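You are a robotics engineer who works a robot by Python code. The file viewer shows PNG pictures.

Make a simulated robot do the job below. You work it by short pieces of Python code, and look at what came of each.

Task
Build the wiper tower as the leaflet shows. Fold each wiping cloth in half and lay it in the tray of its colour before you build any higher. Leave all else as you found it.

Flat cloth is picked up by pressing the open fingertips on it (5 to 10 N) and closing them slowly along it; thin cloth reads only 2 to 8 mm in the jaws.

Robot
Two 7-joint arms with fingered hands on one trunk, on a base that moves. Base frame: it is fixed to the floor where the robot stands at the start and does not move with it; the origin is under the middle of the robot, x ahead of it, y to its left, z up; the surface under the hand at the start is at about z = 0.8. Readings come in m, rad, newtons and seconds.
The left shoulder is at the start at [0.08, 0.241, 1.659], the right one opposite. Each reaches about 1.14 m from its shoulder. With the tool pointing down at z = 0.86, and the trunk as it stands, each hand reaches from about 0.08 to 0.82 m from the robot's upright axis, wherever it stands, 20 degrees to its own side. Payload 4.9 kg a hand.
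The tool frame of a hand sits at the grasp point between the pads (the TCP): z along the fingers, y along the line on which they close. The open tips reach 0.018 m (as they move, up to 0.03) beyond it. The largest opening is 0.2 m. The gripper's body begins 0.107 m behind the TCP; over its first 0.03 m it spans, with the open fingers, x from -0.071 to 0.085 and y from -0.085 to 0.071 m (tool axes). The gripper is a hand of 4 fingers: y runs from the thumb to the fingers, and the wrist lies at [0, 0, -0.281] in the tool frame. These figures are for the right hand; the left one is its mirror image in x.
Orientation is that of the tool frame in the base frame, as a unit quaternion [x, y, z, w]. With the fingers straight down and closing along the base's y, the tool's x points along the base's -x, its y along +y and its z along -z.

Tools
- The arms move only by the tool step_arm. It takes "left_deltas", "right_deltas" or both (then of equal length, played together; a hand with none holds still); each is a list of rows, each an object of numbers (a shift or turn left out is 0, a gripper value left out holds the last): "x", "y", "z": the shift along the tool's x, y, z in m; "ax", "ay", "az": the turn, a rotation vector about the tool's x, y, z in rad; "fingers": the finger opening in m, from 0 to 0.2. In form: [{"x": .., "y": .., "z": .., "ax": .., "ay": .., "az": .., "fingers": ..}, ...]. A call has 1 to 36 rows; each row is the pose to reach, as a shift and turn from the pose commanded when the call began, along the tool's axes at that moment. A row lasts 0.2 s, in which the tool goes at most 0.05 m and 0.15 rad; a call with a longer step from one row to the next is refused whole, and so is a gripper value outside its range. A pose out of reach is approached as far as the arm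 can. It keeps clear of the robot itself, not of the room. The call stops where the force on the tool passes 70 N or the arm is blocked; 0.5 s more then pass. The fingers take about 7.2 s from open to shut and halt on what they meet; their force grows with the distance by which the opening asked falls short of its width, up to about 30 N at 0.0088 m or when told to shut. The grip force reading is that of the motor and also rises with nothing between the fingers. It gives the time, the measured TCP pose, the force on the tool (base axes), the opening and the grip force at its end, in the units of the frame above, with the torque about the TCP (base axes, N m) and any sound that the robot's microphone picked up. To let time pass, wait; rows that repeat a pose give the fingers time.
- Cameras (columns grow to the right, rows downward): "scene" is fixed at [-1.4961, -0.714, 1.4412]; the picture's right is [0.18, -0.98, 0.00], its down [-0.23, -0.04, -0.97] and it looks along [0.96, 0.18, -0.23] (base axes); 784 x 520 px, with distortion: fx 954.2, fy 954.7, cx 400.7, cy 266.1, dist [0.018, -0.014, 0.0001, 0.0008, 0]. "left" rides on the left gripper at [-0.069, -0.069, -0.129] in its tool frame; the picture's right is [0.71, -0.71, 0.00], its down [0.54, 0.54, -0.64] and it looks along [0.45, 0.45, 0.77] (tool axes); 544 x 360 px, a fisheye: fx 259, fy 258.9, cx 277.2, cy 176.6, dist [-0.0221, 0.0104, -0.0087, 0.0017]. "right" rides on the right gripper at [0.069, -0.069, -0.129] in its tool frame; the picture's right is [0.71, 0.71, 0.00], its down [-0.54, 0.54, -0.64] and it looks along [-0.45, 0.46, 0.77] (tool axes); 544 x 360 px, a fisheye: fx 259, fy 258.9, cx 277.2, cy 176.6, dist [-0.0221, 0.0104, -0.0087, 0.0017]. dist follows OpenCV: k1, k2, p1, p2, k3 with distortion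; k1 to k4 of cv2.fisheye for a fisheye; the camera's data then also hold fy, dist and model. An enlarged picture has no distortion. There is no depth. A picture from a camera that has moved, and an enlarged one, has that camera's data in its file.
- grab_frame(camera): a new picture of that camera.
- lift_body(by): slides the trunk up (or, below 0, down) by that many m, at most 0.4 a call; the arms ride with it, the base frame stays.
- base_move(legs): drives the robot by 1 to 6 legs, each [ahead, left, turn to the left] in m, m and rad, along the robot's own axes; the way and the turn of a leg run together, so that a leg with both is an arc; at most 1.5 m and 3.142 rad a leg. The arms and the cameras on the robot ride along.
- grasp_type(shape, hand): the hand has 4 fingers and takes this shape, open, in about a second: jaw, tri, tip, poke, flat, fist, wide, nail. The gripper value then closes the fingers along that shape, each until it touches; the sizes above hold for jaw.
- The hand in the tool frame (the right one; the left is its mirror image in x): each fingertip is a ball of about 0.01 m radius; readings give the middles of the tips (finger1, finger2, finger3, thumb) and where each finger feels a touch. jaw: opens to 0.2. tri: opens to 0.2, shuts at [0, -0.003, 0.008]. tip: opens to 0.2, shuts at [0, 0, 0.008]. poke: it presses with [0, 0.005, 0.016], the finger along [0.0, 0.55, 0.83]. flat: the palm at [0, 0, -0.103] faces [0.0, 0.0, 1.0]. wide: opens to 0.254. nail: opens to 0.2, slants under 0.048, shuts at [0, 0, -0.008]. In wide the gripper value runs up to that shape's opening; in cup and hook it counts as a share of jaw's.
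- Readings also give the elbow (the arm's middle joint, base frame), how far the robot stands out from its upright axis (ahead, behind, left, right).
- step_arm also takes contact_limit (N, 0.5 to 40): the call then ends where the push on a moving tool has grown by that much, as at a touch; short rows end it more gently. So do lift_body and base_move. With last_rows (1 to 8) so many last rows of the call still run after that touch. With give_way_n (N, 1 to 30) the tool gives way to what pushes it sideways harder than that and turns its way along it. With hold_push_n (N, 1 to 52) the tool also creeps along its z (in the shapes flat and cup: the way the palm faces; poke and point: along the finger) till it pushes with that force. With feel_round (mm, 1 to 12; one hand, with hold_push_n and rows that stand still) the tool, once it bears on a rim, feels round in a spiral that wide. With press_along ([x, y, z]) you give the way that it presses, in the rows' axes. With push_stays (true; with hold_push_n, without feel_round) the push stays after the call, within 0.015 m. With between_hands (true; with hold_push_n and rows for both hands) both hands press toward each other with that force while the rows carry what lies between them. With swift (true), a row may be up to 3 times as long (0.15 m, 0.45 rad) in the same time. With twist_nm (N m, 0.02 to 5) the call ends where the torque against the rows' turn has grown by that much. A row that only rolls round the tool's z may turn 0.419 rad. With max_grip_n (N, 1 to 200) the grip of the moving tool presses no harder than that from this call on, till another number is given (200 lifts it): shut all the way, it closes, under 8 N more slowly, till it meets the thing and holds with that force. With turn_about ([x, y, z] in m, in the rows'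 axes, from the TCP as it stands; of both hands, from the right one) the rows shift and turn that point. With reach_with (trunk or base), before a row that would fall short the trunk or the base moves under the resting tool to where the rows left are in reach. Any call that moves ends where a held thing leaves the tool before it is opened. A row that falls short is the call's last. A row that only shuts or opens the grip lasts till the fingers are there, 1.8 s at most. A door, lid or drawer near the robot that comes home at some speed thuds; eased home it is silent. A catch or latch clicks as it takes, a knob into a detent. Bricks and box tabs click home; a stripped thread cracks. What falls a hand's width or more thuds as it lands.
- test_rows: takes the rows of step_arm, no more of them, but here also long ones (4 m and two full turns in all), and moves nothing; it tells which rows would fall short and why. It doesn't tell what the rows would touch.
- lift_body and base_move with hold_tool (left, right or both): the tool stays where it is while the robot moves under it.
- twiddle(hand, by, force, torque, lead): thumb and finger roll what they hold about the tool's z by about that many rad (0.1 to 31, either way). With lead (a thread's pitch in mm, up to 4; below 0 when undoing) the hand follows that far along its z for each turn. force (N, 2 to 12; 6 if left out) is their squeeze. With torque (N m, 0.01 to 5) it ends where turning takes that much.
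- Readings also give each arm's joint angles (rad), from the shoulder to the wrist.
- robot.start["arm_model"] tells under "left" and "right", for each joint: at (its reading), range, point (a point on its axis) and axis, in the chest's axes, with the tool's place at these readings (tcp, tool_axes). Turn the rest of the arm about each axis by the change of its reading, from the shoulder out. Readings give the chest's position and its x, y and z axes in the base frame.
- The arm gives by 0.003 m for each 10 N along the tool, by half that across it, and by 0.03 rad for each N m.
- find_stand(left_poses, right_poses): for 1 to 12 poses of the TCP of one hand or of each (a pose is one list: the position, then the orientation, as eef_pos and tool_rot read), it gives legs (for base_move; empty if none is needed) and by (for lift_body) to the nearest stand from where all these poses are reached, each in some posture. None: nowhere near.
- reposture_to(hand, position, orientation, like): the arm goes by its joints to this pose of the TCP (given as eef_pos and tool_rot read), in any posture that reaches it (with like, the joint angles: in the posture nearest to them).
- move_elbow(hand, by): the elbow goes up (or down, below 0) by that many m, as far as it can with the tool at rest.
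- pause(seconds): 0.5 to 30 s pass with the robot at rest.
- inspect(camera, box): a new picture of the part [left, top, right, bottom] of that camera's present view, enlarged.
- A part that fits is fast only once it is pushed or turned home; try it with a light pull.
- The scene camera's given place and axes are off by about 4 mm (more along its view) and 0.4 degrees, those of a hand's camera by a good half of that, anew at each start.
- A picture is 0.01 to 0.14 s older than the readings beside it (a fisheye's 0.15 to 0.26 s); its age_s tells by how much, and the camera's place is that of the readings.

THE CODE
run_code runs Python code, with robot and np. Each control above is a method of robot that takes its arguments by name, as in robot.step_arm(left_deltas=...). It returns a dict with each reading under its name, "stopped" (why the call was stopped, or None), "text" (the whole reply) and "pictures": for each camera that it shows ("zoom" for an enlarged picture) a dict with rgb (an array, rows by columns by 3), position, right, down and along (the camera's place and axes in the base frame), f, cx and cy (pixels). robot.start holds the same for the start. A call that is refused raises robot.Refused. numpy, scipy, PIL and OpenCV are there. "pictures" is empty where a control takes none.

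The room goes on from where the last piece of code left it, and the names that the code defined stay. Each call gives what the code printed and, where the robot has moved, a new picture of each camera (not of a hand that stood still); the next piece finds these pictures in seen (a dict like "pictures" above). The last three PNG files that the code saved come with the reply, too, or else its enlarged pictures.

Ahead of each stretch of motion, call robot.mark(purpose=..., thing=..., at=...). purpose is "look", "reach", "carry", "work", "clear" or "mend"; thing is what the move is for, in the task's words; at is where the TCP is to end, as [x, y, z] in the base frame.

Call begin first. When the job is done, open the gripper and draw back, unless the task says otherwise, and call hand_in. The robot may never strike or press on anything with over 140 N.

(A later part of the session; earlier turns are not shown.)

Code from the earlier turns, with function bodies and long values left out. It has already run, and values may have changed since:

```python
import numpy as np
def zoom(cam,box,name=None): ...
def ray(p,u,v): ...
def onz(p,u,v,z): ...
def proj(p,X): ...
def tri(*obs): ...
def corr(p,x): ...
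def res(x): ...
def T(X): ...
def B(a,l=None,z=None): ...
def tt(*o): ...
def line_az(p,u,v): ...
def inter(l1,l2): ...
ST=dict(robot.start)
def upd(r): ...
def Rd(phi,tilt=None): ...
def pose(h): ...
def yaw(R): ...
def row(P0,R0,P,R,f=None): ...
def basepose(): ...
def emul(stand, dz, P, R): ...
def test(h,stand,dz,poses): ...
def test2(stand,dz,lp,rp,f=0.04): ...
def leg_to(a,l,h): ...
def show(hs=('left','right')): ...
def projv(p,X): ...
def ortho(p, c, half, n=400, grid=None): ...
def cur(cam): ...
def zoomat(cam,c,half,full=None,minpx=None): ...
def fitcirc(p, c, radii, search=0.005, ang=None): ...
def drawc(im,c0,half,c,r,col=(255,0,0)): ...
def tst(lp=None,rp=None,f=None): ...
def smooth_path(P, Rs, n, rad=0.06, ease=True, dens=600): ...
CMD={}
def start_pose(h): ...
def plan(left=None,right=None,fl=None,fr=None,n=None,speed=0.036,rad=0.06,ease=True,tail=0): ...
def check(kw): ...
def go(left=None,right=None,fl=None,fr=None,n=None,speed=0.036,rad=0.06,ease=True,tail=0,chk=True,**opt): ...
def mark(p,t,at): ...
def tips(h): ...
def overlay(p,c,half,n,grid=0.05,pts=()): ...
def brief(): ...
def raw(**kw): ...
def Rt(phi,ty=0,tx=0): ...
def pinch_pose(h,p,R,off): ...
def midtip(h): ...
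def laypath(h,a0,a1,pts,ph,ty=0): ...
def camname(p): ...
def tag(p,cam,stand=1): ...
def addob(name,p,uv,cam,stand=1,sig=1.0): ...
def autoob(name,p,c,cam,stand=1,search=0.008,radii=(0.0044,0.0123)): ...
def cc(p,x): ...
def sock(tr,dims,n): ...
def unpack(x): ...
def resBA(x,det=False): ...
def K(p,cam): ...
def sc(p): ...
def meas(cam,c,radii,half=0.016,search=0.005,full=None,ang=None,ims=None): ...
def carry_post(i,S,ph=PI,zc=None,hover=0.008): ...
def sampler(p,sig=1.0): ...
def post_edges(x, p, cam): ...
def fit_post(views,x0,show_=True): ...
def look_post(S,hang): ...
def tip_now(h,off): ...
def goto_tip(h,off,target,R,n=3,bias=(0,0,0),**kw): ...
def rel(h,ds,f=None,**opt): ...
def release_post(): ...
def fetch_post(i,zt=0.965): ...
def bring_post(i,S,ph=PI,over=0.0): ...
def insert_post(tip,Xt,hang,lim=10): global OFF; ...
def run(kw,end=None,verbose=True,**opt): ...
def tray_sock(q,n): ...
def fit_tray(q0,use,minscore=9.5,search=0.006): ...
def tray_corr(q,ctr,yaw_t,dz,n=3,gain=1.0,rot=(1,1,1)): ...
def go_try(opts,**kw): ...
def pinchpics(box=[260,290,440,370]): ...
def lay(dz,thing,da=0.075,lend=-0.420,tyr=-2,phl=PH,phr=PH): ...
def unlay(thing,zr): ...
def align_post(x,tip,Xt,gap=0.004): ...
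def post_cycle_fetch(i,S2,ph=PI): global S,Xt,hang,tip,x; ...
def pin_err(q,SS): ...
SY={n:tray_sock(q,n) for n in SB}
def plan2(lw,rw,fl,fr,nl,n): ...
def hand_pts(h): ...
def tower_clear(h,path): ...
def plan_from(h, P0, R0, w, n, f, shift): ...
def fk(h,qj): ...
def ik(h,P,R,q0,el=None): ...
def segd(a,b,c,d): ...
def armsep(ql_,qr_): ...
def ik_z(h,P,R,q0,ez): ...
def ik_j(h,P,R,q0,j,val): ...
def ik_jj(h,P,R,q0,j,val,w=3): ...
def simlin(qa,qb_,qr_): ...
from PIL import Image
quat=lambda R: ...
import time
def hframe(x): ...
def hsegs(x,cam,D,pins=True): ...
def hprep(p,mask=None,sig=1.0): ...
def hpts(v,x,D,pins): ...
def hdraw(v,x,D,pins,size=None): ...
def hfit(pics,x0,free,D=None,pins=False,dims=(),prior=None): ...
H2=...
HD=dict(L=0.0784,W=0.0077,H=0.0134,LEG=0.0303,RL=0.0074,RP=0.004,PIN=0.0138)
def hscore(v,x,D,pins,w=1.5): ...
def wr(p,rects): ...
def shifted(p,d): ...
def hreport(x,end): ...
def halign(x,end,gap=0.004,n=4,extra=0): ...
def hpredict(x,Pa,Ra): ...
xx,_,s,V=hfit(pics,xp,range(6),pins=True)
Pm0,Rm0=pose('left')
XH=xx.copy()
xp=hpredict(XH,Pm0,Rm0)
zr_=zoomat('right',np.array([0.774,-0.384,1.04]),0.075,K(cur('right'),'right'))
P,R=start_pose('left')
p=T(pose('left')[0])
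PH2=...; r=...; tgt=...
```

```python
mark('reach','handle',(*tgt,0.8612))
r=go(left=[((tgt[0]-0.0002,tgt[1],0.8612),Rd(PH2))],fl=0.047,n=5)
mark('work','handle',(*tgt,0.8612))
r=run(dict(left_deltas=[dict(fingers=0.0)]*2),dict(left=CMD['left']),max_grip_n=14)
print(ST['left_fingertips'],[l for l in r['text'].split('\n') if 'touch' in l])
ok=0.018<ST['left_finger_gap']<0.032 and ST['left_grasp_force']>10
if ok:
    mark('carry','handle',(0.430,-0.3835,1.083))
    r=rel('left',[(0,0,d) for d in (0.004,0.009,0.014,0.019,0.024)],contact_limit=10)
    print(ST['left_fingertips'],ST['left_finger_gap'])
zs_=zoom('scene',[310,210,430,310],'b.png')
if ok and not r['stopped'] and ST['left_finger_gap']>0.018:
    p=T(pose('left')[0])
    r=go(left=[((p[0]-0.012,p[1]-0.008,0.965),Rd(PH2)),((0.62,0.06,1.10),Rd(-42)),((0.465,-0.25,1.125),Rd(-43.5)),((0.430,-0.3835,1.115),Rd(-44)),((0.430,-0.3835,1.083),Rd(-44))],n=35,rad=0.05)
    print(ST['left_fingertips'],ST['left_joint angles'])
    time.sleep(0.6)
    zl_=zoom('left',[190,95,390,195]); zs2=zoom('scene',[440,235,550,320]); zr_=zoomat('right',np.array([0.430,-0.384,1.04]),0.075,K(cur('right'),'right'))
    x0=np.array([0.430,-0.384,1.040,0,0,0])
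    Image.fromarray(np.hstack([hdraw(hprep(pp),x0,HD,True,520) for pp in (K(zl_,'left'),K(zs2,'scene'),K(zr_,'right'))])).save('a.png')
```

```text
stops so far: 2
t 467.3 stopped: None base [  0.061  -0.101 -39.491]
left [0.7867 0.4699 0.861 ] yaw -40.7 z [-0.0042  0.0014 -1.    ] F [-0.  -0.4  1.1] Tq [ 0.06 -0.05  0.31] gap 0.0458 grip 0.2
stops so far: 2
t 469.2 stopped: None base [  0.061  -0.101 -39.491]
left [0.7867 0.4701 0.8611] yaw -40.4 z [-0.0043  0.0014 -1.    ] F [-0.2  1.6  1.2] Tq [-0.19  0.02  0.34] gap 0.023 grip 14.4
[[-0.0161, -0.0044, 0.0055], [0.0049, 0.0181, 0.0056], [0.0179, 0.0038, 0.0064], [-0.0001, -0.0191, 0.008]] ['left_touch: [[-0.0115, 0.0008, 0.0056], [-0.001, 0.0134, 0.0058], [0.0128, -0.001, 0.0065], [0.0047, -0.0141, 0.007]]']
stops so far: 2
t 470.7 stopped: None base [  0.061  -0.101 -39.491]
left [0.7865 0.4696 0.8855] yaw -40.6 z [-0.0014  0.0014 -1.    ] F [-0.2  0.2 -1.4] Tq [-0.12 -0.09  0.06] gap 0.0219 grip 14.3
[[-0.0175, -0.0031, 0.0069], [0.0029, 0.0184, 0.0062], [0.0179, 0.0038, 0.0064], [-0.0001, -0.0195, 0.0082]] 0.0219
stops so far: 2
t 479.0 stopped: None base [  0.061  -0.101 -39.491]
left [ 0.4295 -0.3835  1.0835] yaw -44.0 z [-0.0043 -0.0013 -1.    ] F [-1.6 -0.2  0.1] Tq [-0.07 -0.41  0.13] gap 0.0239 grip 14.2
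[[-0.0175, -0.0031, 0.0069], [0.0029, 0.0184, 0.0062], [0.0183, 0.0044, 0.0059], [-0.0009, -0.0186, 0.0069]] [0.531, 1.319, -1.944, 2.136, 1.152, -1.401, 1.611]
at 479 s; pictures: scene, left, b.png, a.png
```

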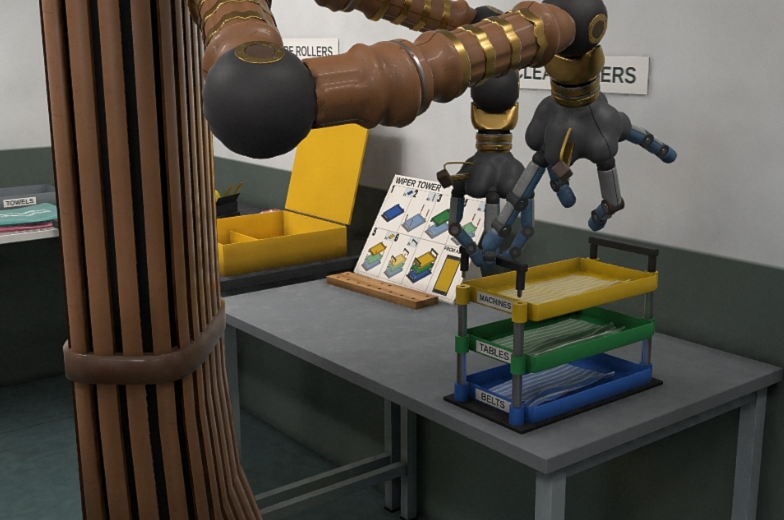

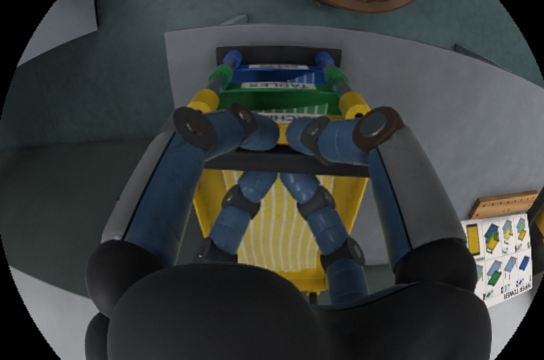

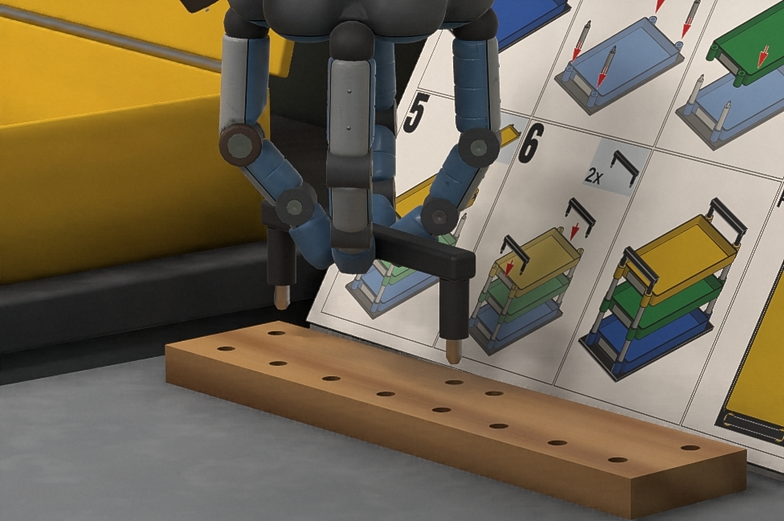

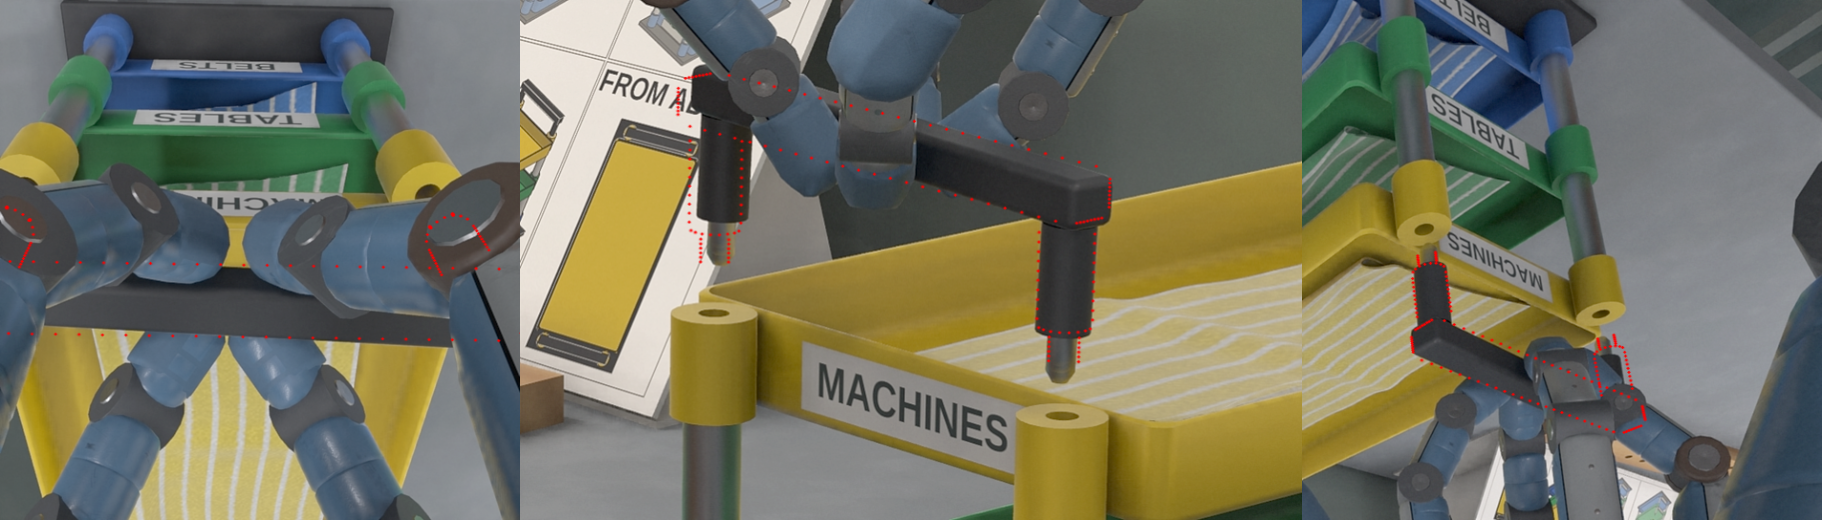

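```python
def near_pics():
    global zs2,zr_,zl_
    zl_=zoom('left',[190,95,390,195]); zs2=zoom('scene',[440,235,550,320]); zr_=zoomat('right',np.array([0.430,-0.384,1.04]),0.075,K(cur('right'),'right'))
    return wr(K(zl_,'left'),[(70,330,475,375),(236,262,274,300)]), wr(K(zs2,'scene'),[(395,110,640,410),(150,60,205,300),(190,125,250,300)]), wr(K(zr_,'right'),[(90,255,235,420),(300,335,345,385)])
PL,PS,PR=near_pics()
offs={}; ims=[]
for nm,p in (('scene',PS),('right',PR),('left',PL)):
    d=[]
    for k in 'LR':
        X,s=fitcirc(p,SY['N'+k],[0.0044,0.0123] if not(nm=='left' and k=='R') else [0.0123],0.004,ang=(120,240) if nm=='left' else None); d.append(X-SY['N'+k]); print(nm,k,(d[-1]*1000).round(1),round(s,1))
        im=ortho(p,SY['N'+k],0.02,250); drawc(im,SY['N'+k],0.02,X,0.0123); drawc(im,SY['N'+k],0.02,X,0.0044); ims.append(im)
    offs[nm]=np.mean(d,0)
Image.fromarray(np.hstack(ims)).save('b.png')
pics=[shifted(PL,offs['left']),shifted(PS,offs['scene']),shifted(PR,offs['right'])]
x0=np.array([0.430,-0.385,1.041,np.radians(-1.5),np.radians(1.5),0])
for pp in (pics[:2],pics[1:],pics):
    xx,_,s,V=hfit(pp,x0,range(6),pins=True); hreport(xx,'N'); print(s)
Image.fromarray(np.hstack([hdraw(v,xx,HD,True,520) for v in V])).save('a.png')
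```

```text
scene L [ 0.  -0.1  0. ] 13.0
scene R [ 0.1 -0.6  0. ] 11.7
right L [0.6 0.8 0. ] 11.0
right R [1.  1.1 0. ] 11.1
left L [-1.9 -1.6  0. ] 17.0
left R [-1.7 -1.2  0. ] 5.8
[ 0.4291 -0.3856  1.0416] [-1.51  1.78  1.28] {'L': array([ 0.3, -1.9, 14.8]), 'R': array([-3. , -1.7, 10.4])}
[np.float64(2.12), np.float64(2.2)]
[ 0.4315 -0.3831  1.0408] [-1.44  1.78  1.27] {'L': array([ 2.5,  0.6, 14. ]), 'R': array([-0.5,  0.8,  9.5])}
[np.float64(2.2), np.float64(2.05)]
[ 0.4309 -0.3839  1.0407] [-1.39  1.84  0.04] {'L': array([ 2.2, -0.1, 13.9]), 'R': array([-0.7,  0. ,  9.3])}
[np.float64(2.12), np.float64(1.97), np.float64(1.96)]
at 479 s; pictures: b.png, a.png
```

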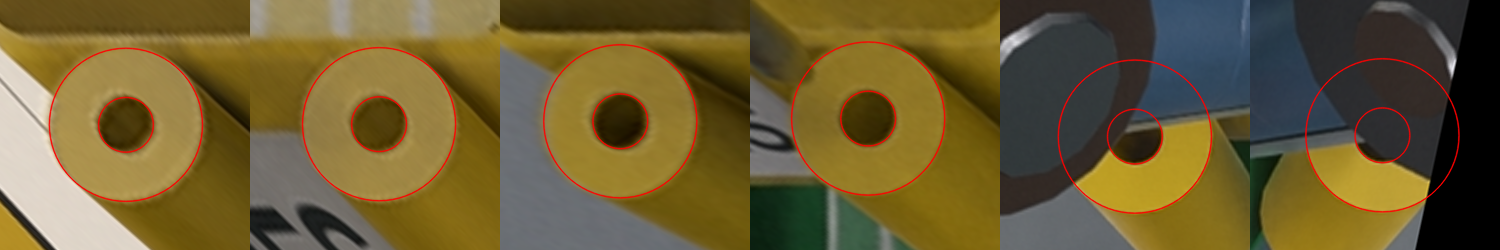

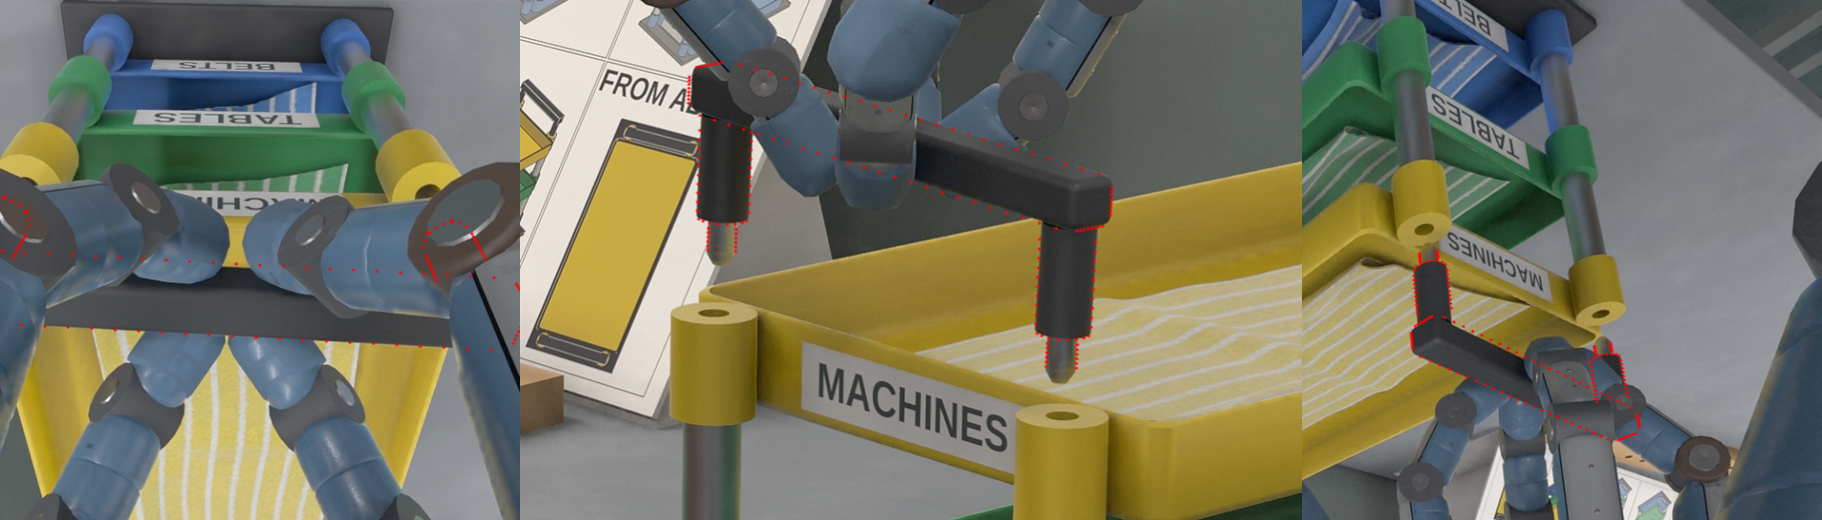

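```python
XH=np.array([0.4303,-0.3843,1.041,np.radians(-1.45),np.radians(1.8),np.radians(1.0)])
Pm0,Rm0=pose('left')
mark('carry','handle',(0.4305,-0.381,1.076))
r=halign(XH,'N')
xp=hpredict(XH,Pm0,Rm0); hreport(xp,'N')
time.sleep(0.6)
PL,PS,PR=near_pics(); PS['rects']=[(395,125,640,410),(150,85,200,305),(190,150,250,305)]
pics=[shifted(PL,offs['left']),shifted(PS,offs['scene']),shifted(PR,offs['right'])]
for pp in (pics[:2],pics[1:],pics):
    xx,_,s,V=hfit(pp,xp,range(6),pins=True); hreport(xx,'N'); print(s)
Image.fromarray(np.hstack([hdraw(v,xx,HD,True,520) for v in V])).save('a.png'); Image.fromarray(zs2['rgb']).save('b.png')
```

```text
stops so far: 2
t 480.3 stopped: None base [  0.061  -0.101 -39.491]
left [ 0.4287 -0.3805  1.0746] yaw -43.0 z [ 0.0109 -0.0256 -0.9996] F [-0.5 -1.1  0.9] Tq [ 0.15 -0.12  0.25] gap 0.0239 grip 13.7
[ 0.4302 -0.3823  1.0321] [-0.4   0.42  0.12] {'L': array([0.3, 1.2, 3.7]), 'R': array([-0.3,  1.2,  2.5])}
[ 0.4306 -0.3819  1.0323] [-0.29  0.35 -1.15] {'L': array([0.9, 1.6, 3.8]), 'R': array([0.6, 1.6, 2.8])}
[np.float64(2.1), np.float64(2.0)]
[ 0.4317 -0.3805  1.032 ] [-0.4   0.28  0.55] {'L': array([1.7, 2.9, 3.3]), 'R': array([1.2, 3. , 2.5])}
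[np.float64(2.17), np.float64(1.99)]
[ 0.4307 -0.3818  1.0323] [-0.26  0.33 -1.22] {'L': array([1. , 1.6, 3.7]), 'R': array([0.8, 1.6, 2.8])}
[np.float64(2.09), np.float64(2.0), np.float64(1.83)]
at 480 s; pictures: scene, left, a.png, b.png
```

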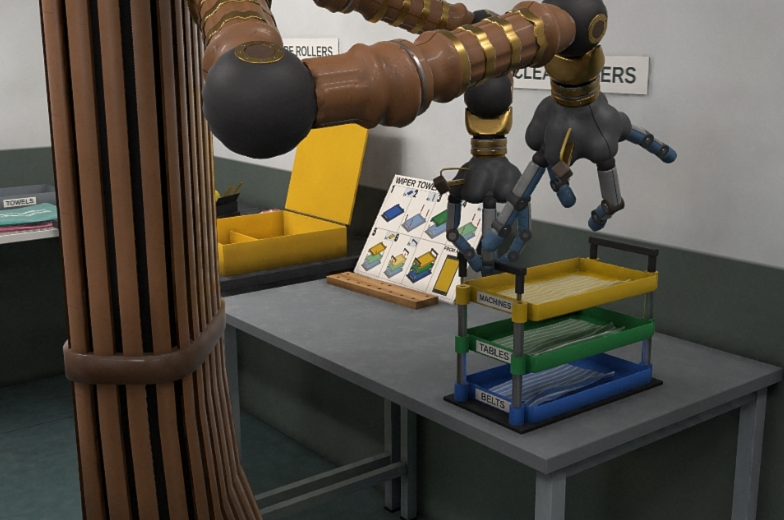

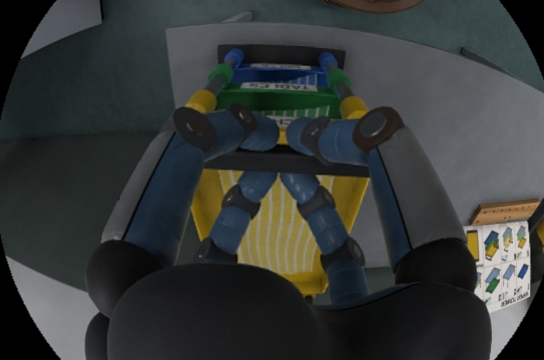

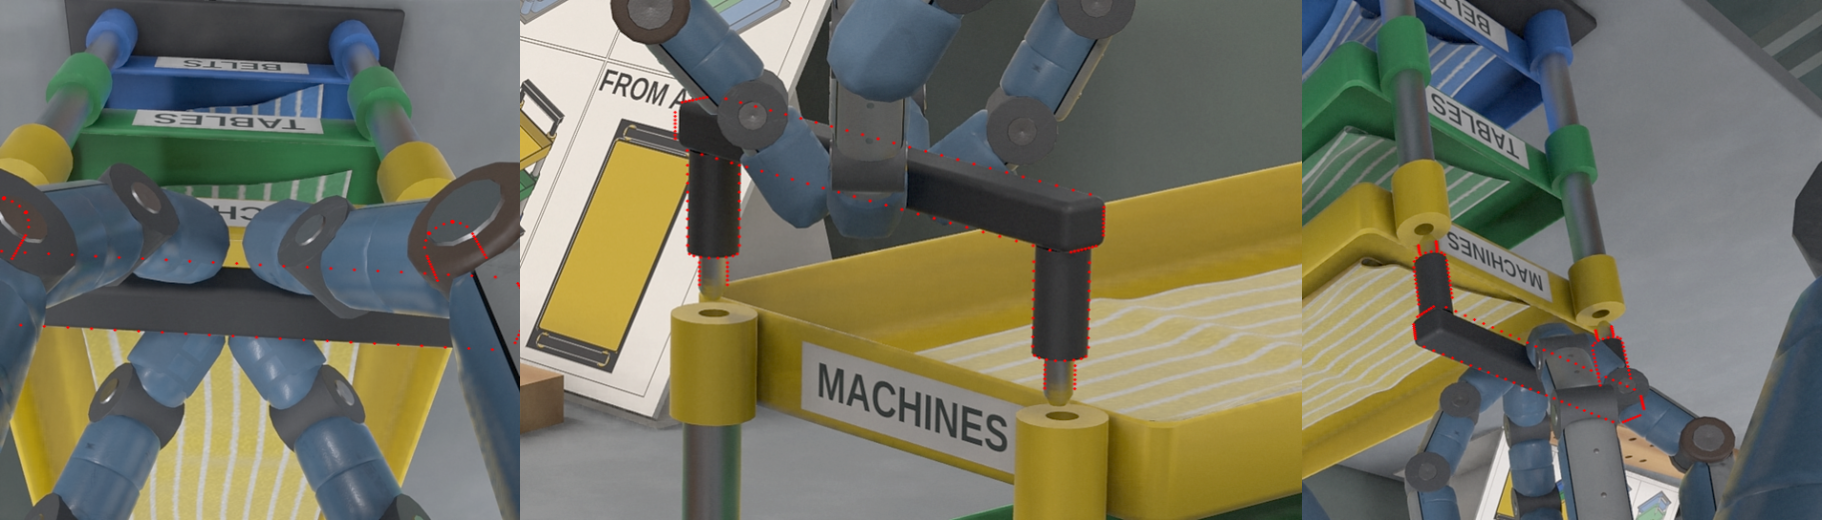

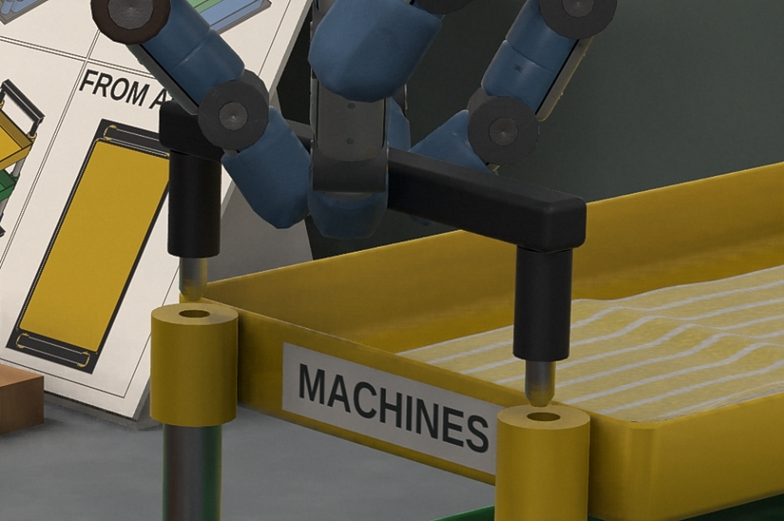

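```python
Pm0,Rm0=pose('left'); XH=np.array([0.4310,-0.3815,1.0322,np.radians(-0.3),np.radians(0.3),0])
mark('work','handle',(0.428,-0.382,1.057))
r=rel('left',[(-0.0009,-0.0019,-z) for z in (0.0008,0.003,0.007,0.011,0.0145,0.0175,0.0205)],contact_limit=10)
xp=hpredict(XH,Pm0,Rm0); hreport(xp,'N'); print(ST['left_fingertips'])
time.sleep(0.6)
zs2=zoom('scene',[440,235,550,320],'b.png'); zr_=zoomat('right',np.array([0.430,-0.384,1.04]),0.075,K(cur('right'),'right')); Image.fromarray(zr_['rgb']).save('a.png')
```

```text
stops so far: 2
t 482.2 stopped: None base [  0.061  -0.101 -39.491]
left [ 0.4272 -0.3826  1.0568] yaw -43.0 z [ 0.0123 -0.0271 -0.9996] F [0.9 1.7 8.7] Tq [-0.23  0.    0.21] gap 0.0239 grip 13.6
[ 0.4296 -0.3837  1.0144] [-0.3   0.22 -0.08] {'L': array([ -0.4,  -0.2, -14.3]), 'R': array([ -0.7,  -0.2, -15. ])}
[[-0.0175, -0.0031, 0.0069], [0.0029, 0.0184, 0.0062], [0.0183, 0.0044, 0.0059], [-0.0009, -0.0186, 0.0069]]
at 482 s; pictures: scene, left, b.png, a.png
```

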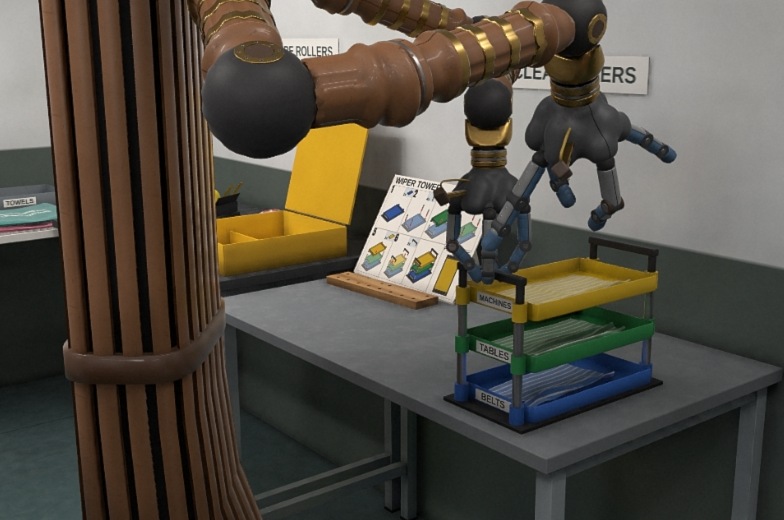

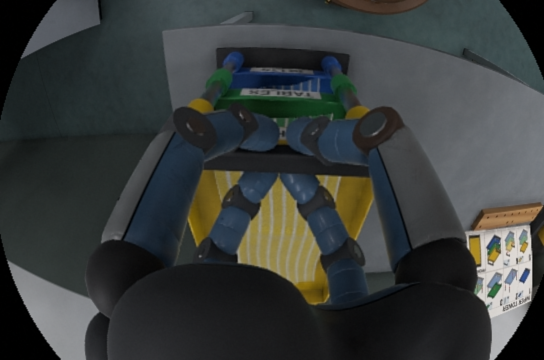

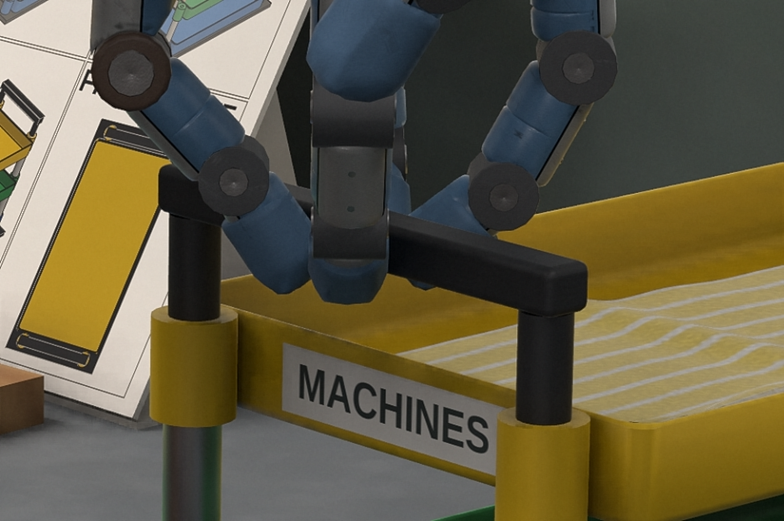

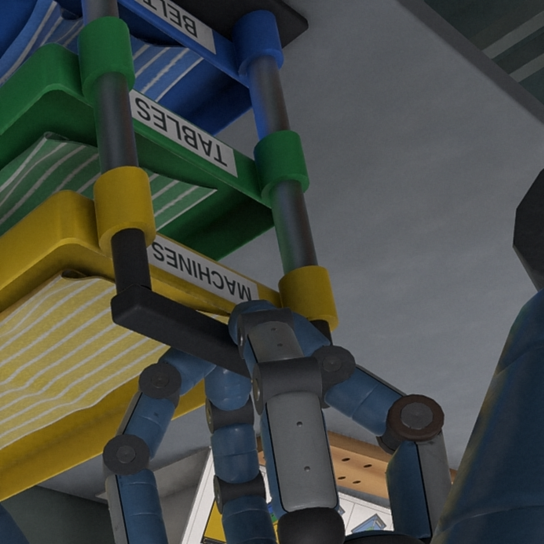

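```python
P,R=start_pose('left'); p=T(pose('left')[0])
mark('clear','handle',(0.50,-0.08,1.19))
r=run(dict(left_deltas=[dict(fingers=0.055)]),dict(left=(P,R)),max_grip_n=200)
print(ST['left_finger_gap'],ST['left_fingertips'])
if ST['left_finger_gap']>0.042:
    r=go(left=[((p[0],p[1],1.14),R),((0.46,-0.25,1.18),Rd(-42)),((0.50,-0.08,1.19),Rd(-40))],fl=lambda i,n:0.055 if i<5 else 0.09,n=16,rad=0.04)
    time.sleep(0.6)
    zoom('scene',[425,225,685,445],'b.png')
```

```text
stops so far: 2
t 484.4 stopped: None base [  0.061  -0.101 -39.491]
left [ 0.4274 -0.3829  1.0577] yaw -43.0 z [ 0.0109 -0.0256 -0.9996] F [-1.2  0.5  1.3] Tq [-0.05 -0.18  0.16] gap 0.0562 grip 0.1
0.0562 [[-0.0375, 0.0, 0.0082], [-0.0005, 0.0371, 0.0083], [0.0369, 0.0013, 0.0081], [-0.0007, -0.0371, 0.0072]]
NOT RUN: left hand would fall short: row 11, 12, 13, 14, 15, 16 (row 11: joint 4 at its end (1 is at the shoulder); short by 0.017 m and 0.0 rad; the last pose is in reach with the trunk moved by 0.15 m; with reach_with the robot looks for a place from which the rows are in reach)
at 484 s; pictures: scene, left, b.png
```

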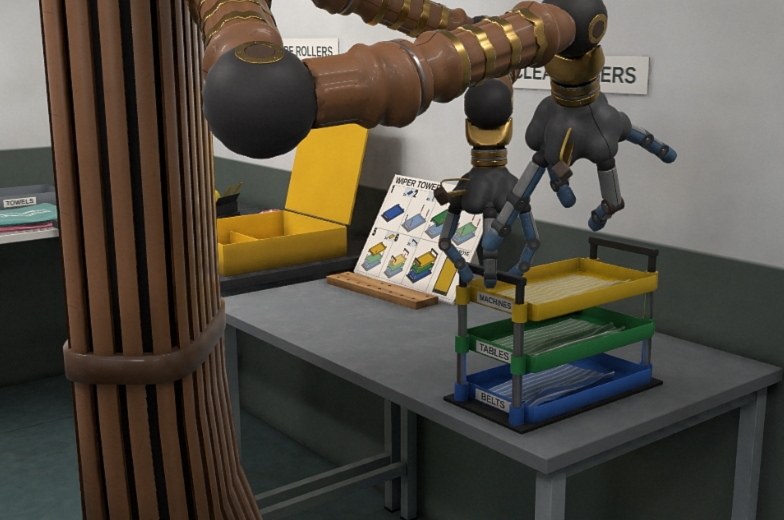

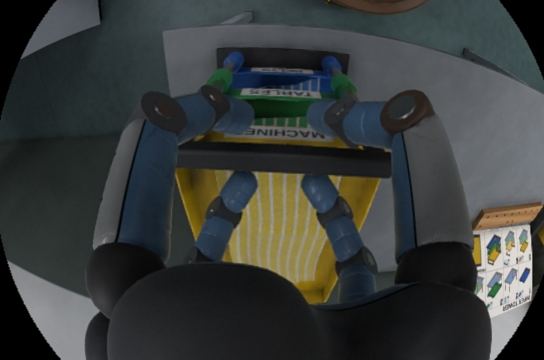

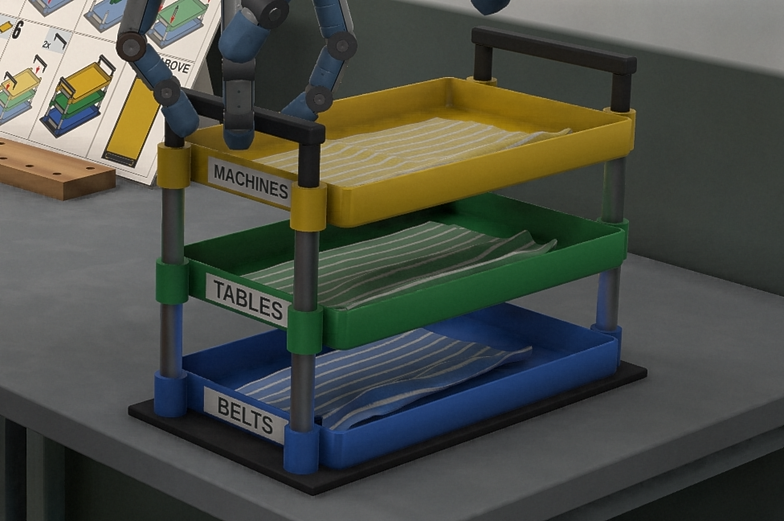

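```python
mark('clear','handle',(0.66,-0.03,1.13))
r=go(left=[((p[0],p[1],1.135),R),((0.53,-0.24,1.145),Rd(-42)),((0.66,-0.03,1.13),Rd(-40))],fl=lambda i,n:0.055 if i<5 else 0.09,n=17,rad=0.04)
time.sleep(0.6)
zb=zoom('scene',[425,225,685,445],'b.png')
zr_=zoom('right',[230,0,420,190],'a.png')
# handle poses
zs2=zoom('scene',[440,235,550,320]); zs3=zoom('scene',[575,220,675,290])
for z_,end in ((zs2,'N'),(zs3,'F')):
    x0=np.r_[(SY[end+'L']+SY[end+'R'])/2,-0.002,0,0]
    xx,_,s,V=hfit([K(z_,'scene')],x0,[1,2,4]); print(end,((xx[:3]-x0[:3])*1000).round(1),np.degrees(xx[4]).round(2),s)
Image.fromarray(np.hstack([zs2['rgb'],zs3['rgb']])).save('c.png')
```

```text
stops so far: 2
t 488.7 stopped: None base [  0.061  -0.101 -39.491]
left [ 0.6605 -0.0304  1.1299] yaw -40.1 z [-0.0029  0.0056 -1.    ] F [ 0.4 -0.2  0.9] Tq [-0.02 -0.13  0.07] gap 0.0908 grip 0.1
N [ 0.  -0.4 -0. ] 0.03 [np.float64(2.24)]
F [ 0.  -0.3  0.1] 0.01 [np.float64(1.57)]
at 489 s; pictures: scene, left, b.png, a.png, c.png
```

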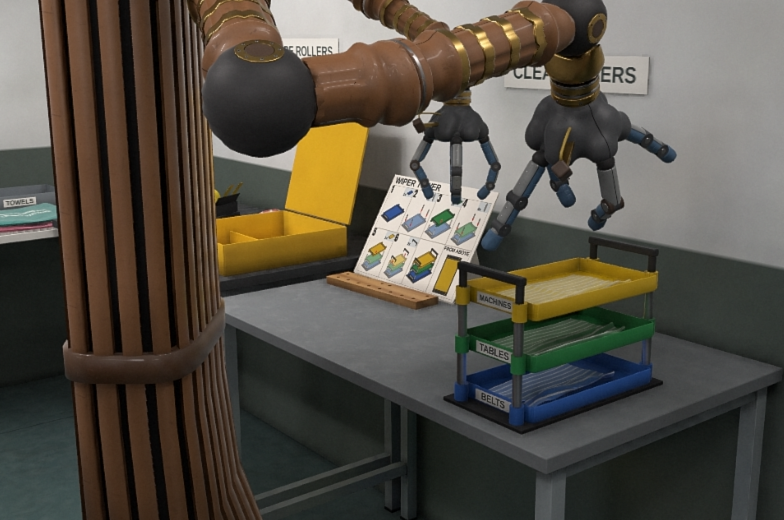

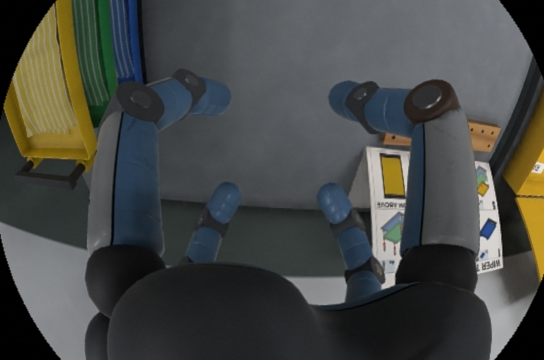

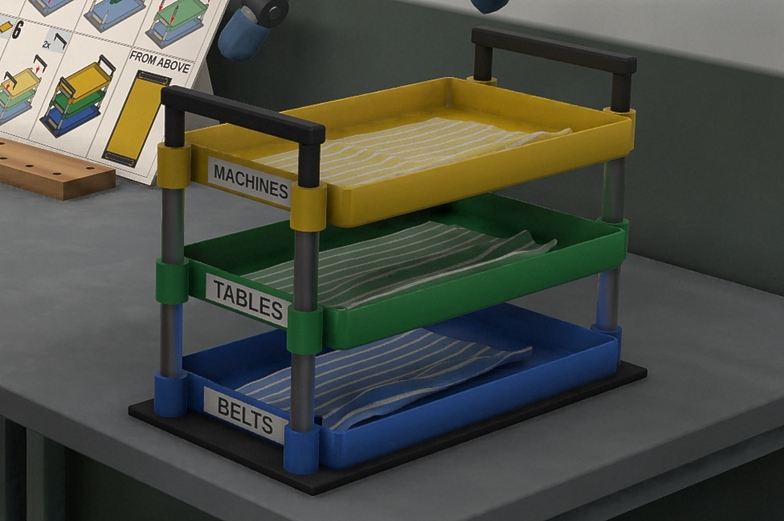

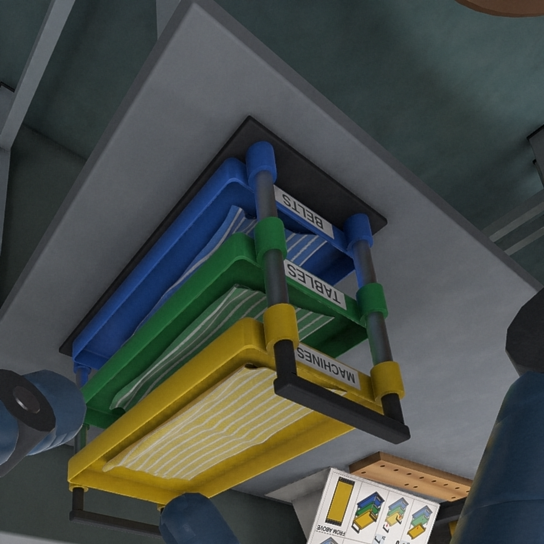

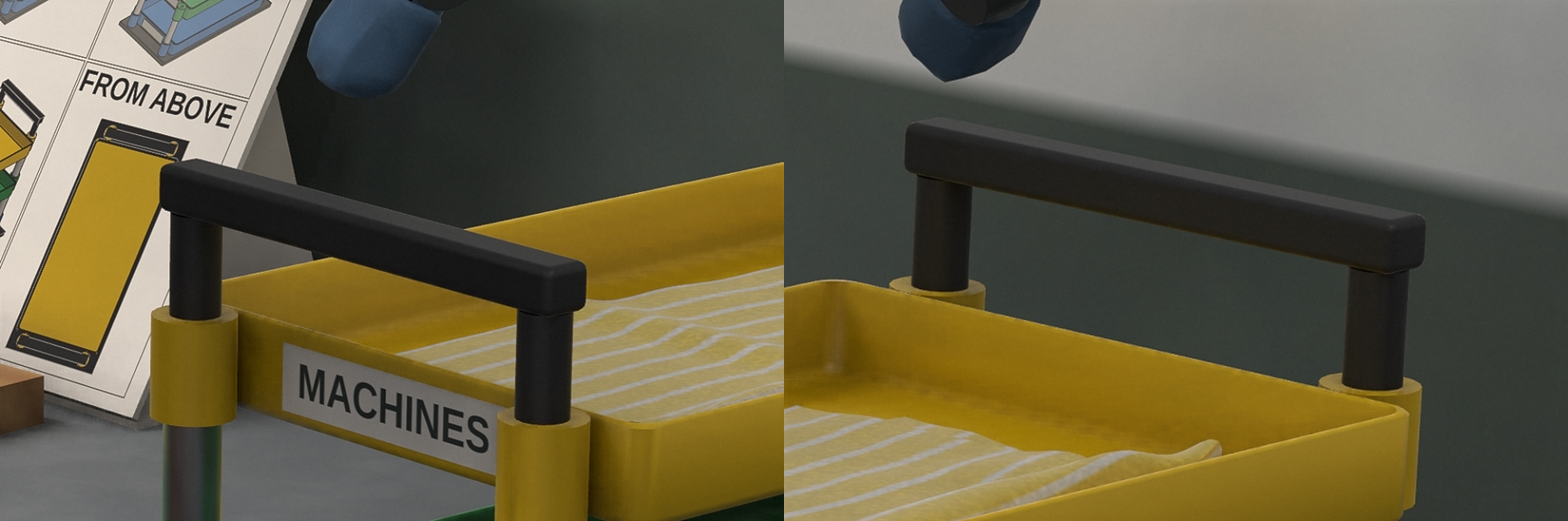

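```python
lo=np.array([0.415,-0.48,0.79]); hi=np.array([0.79,-0.288,1.06])
for h in('left','right'):
    P,R=pose(h); d=[np.linalg.norm(np.maximum(0,np.maximum(lo-y,y-hi))) for y in [T(P+R@np.array(t)) for t in ST[h+'_fingertips']]]; print(h,np.round(d,3),ST[h+'_finger_gap'])
zoom('left',[0,0,190,200],'a.png'); zoom('scene',[345,165,510,315],'b.png')
```

```text
left [0.225 0.23  0.306 0.299] 0.0908
right [0.289 0.234 0.314 0.265] 0.042
at 489 s; pictures: a.png, b.png
```

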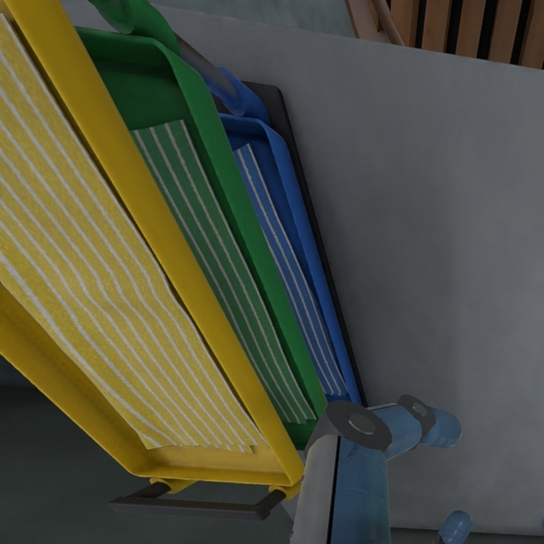

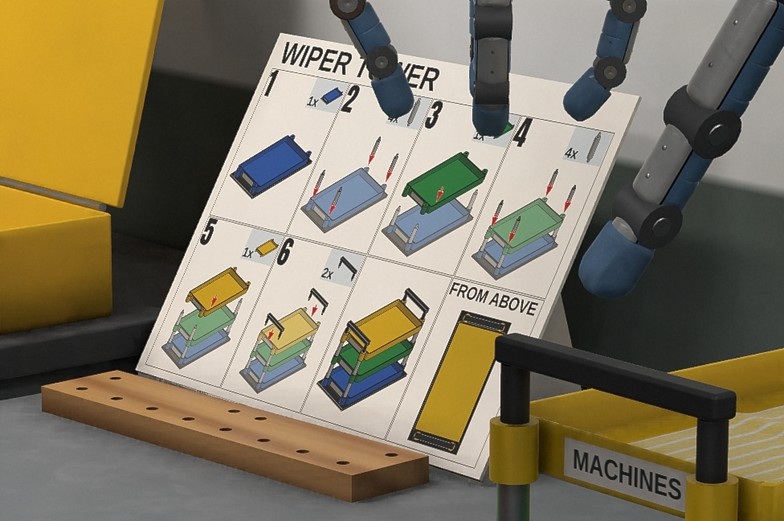

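Request:
hand_in()

```text
Handed in.
```

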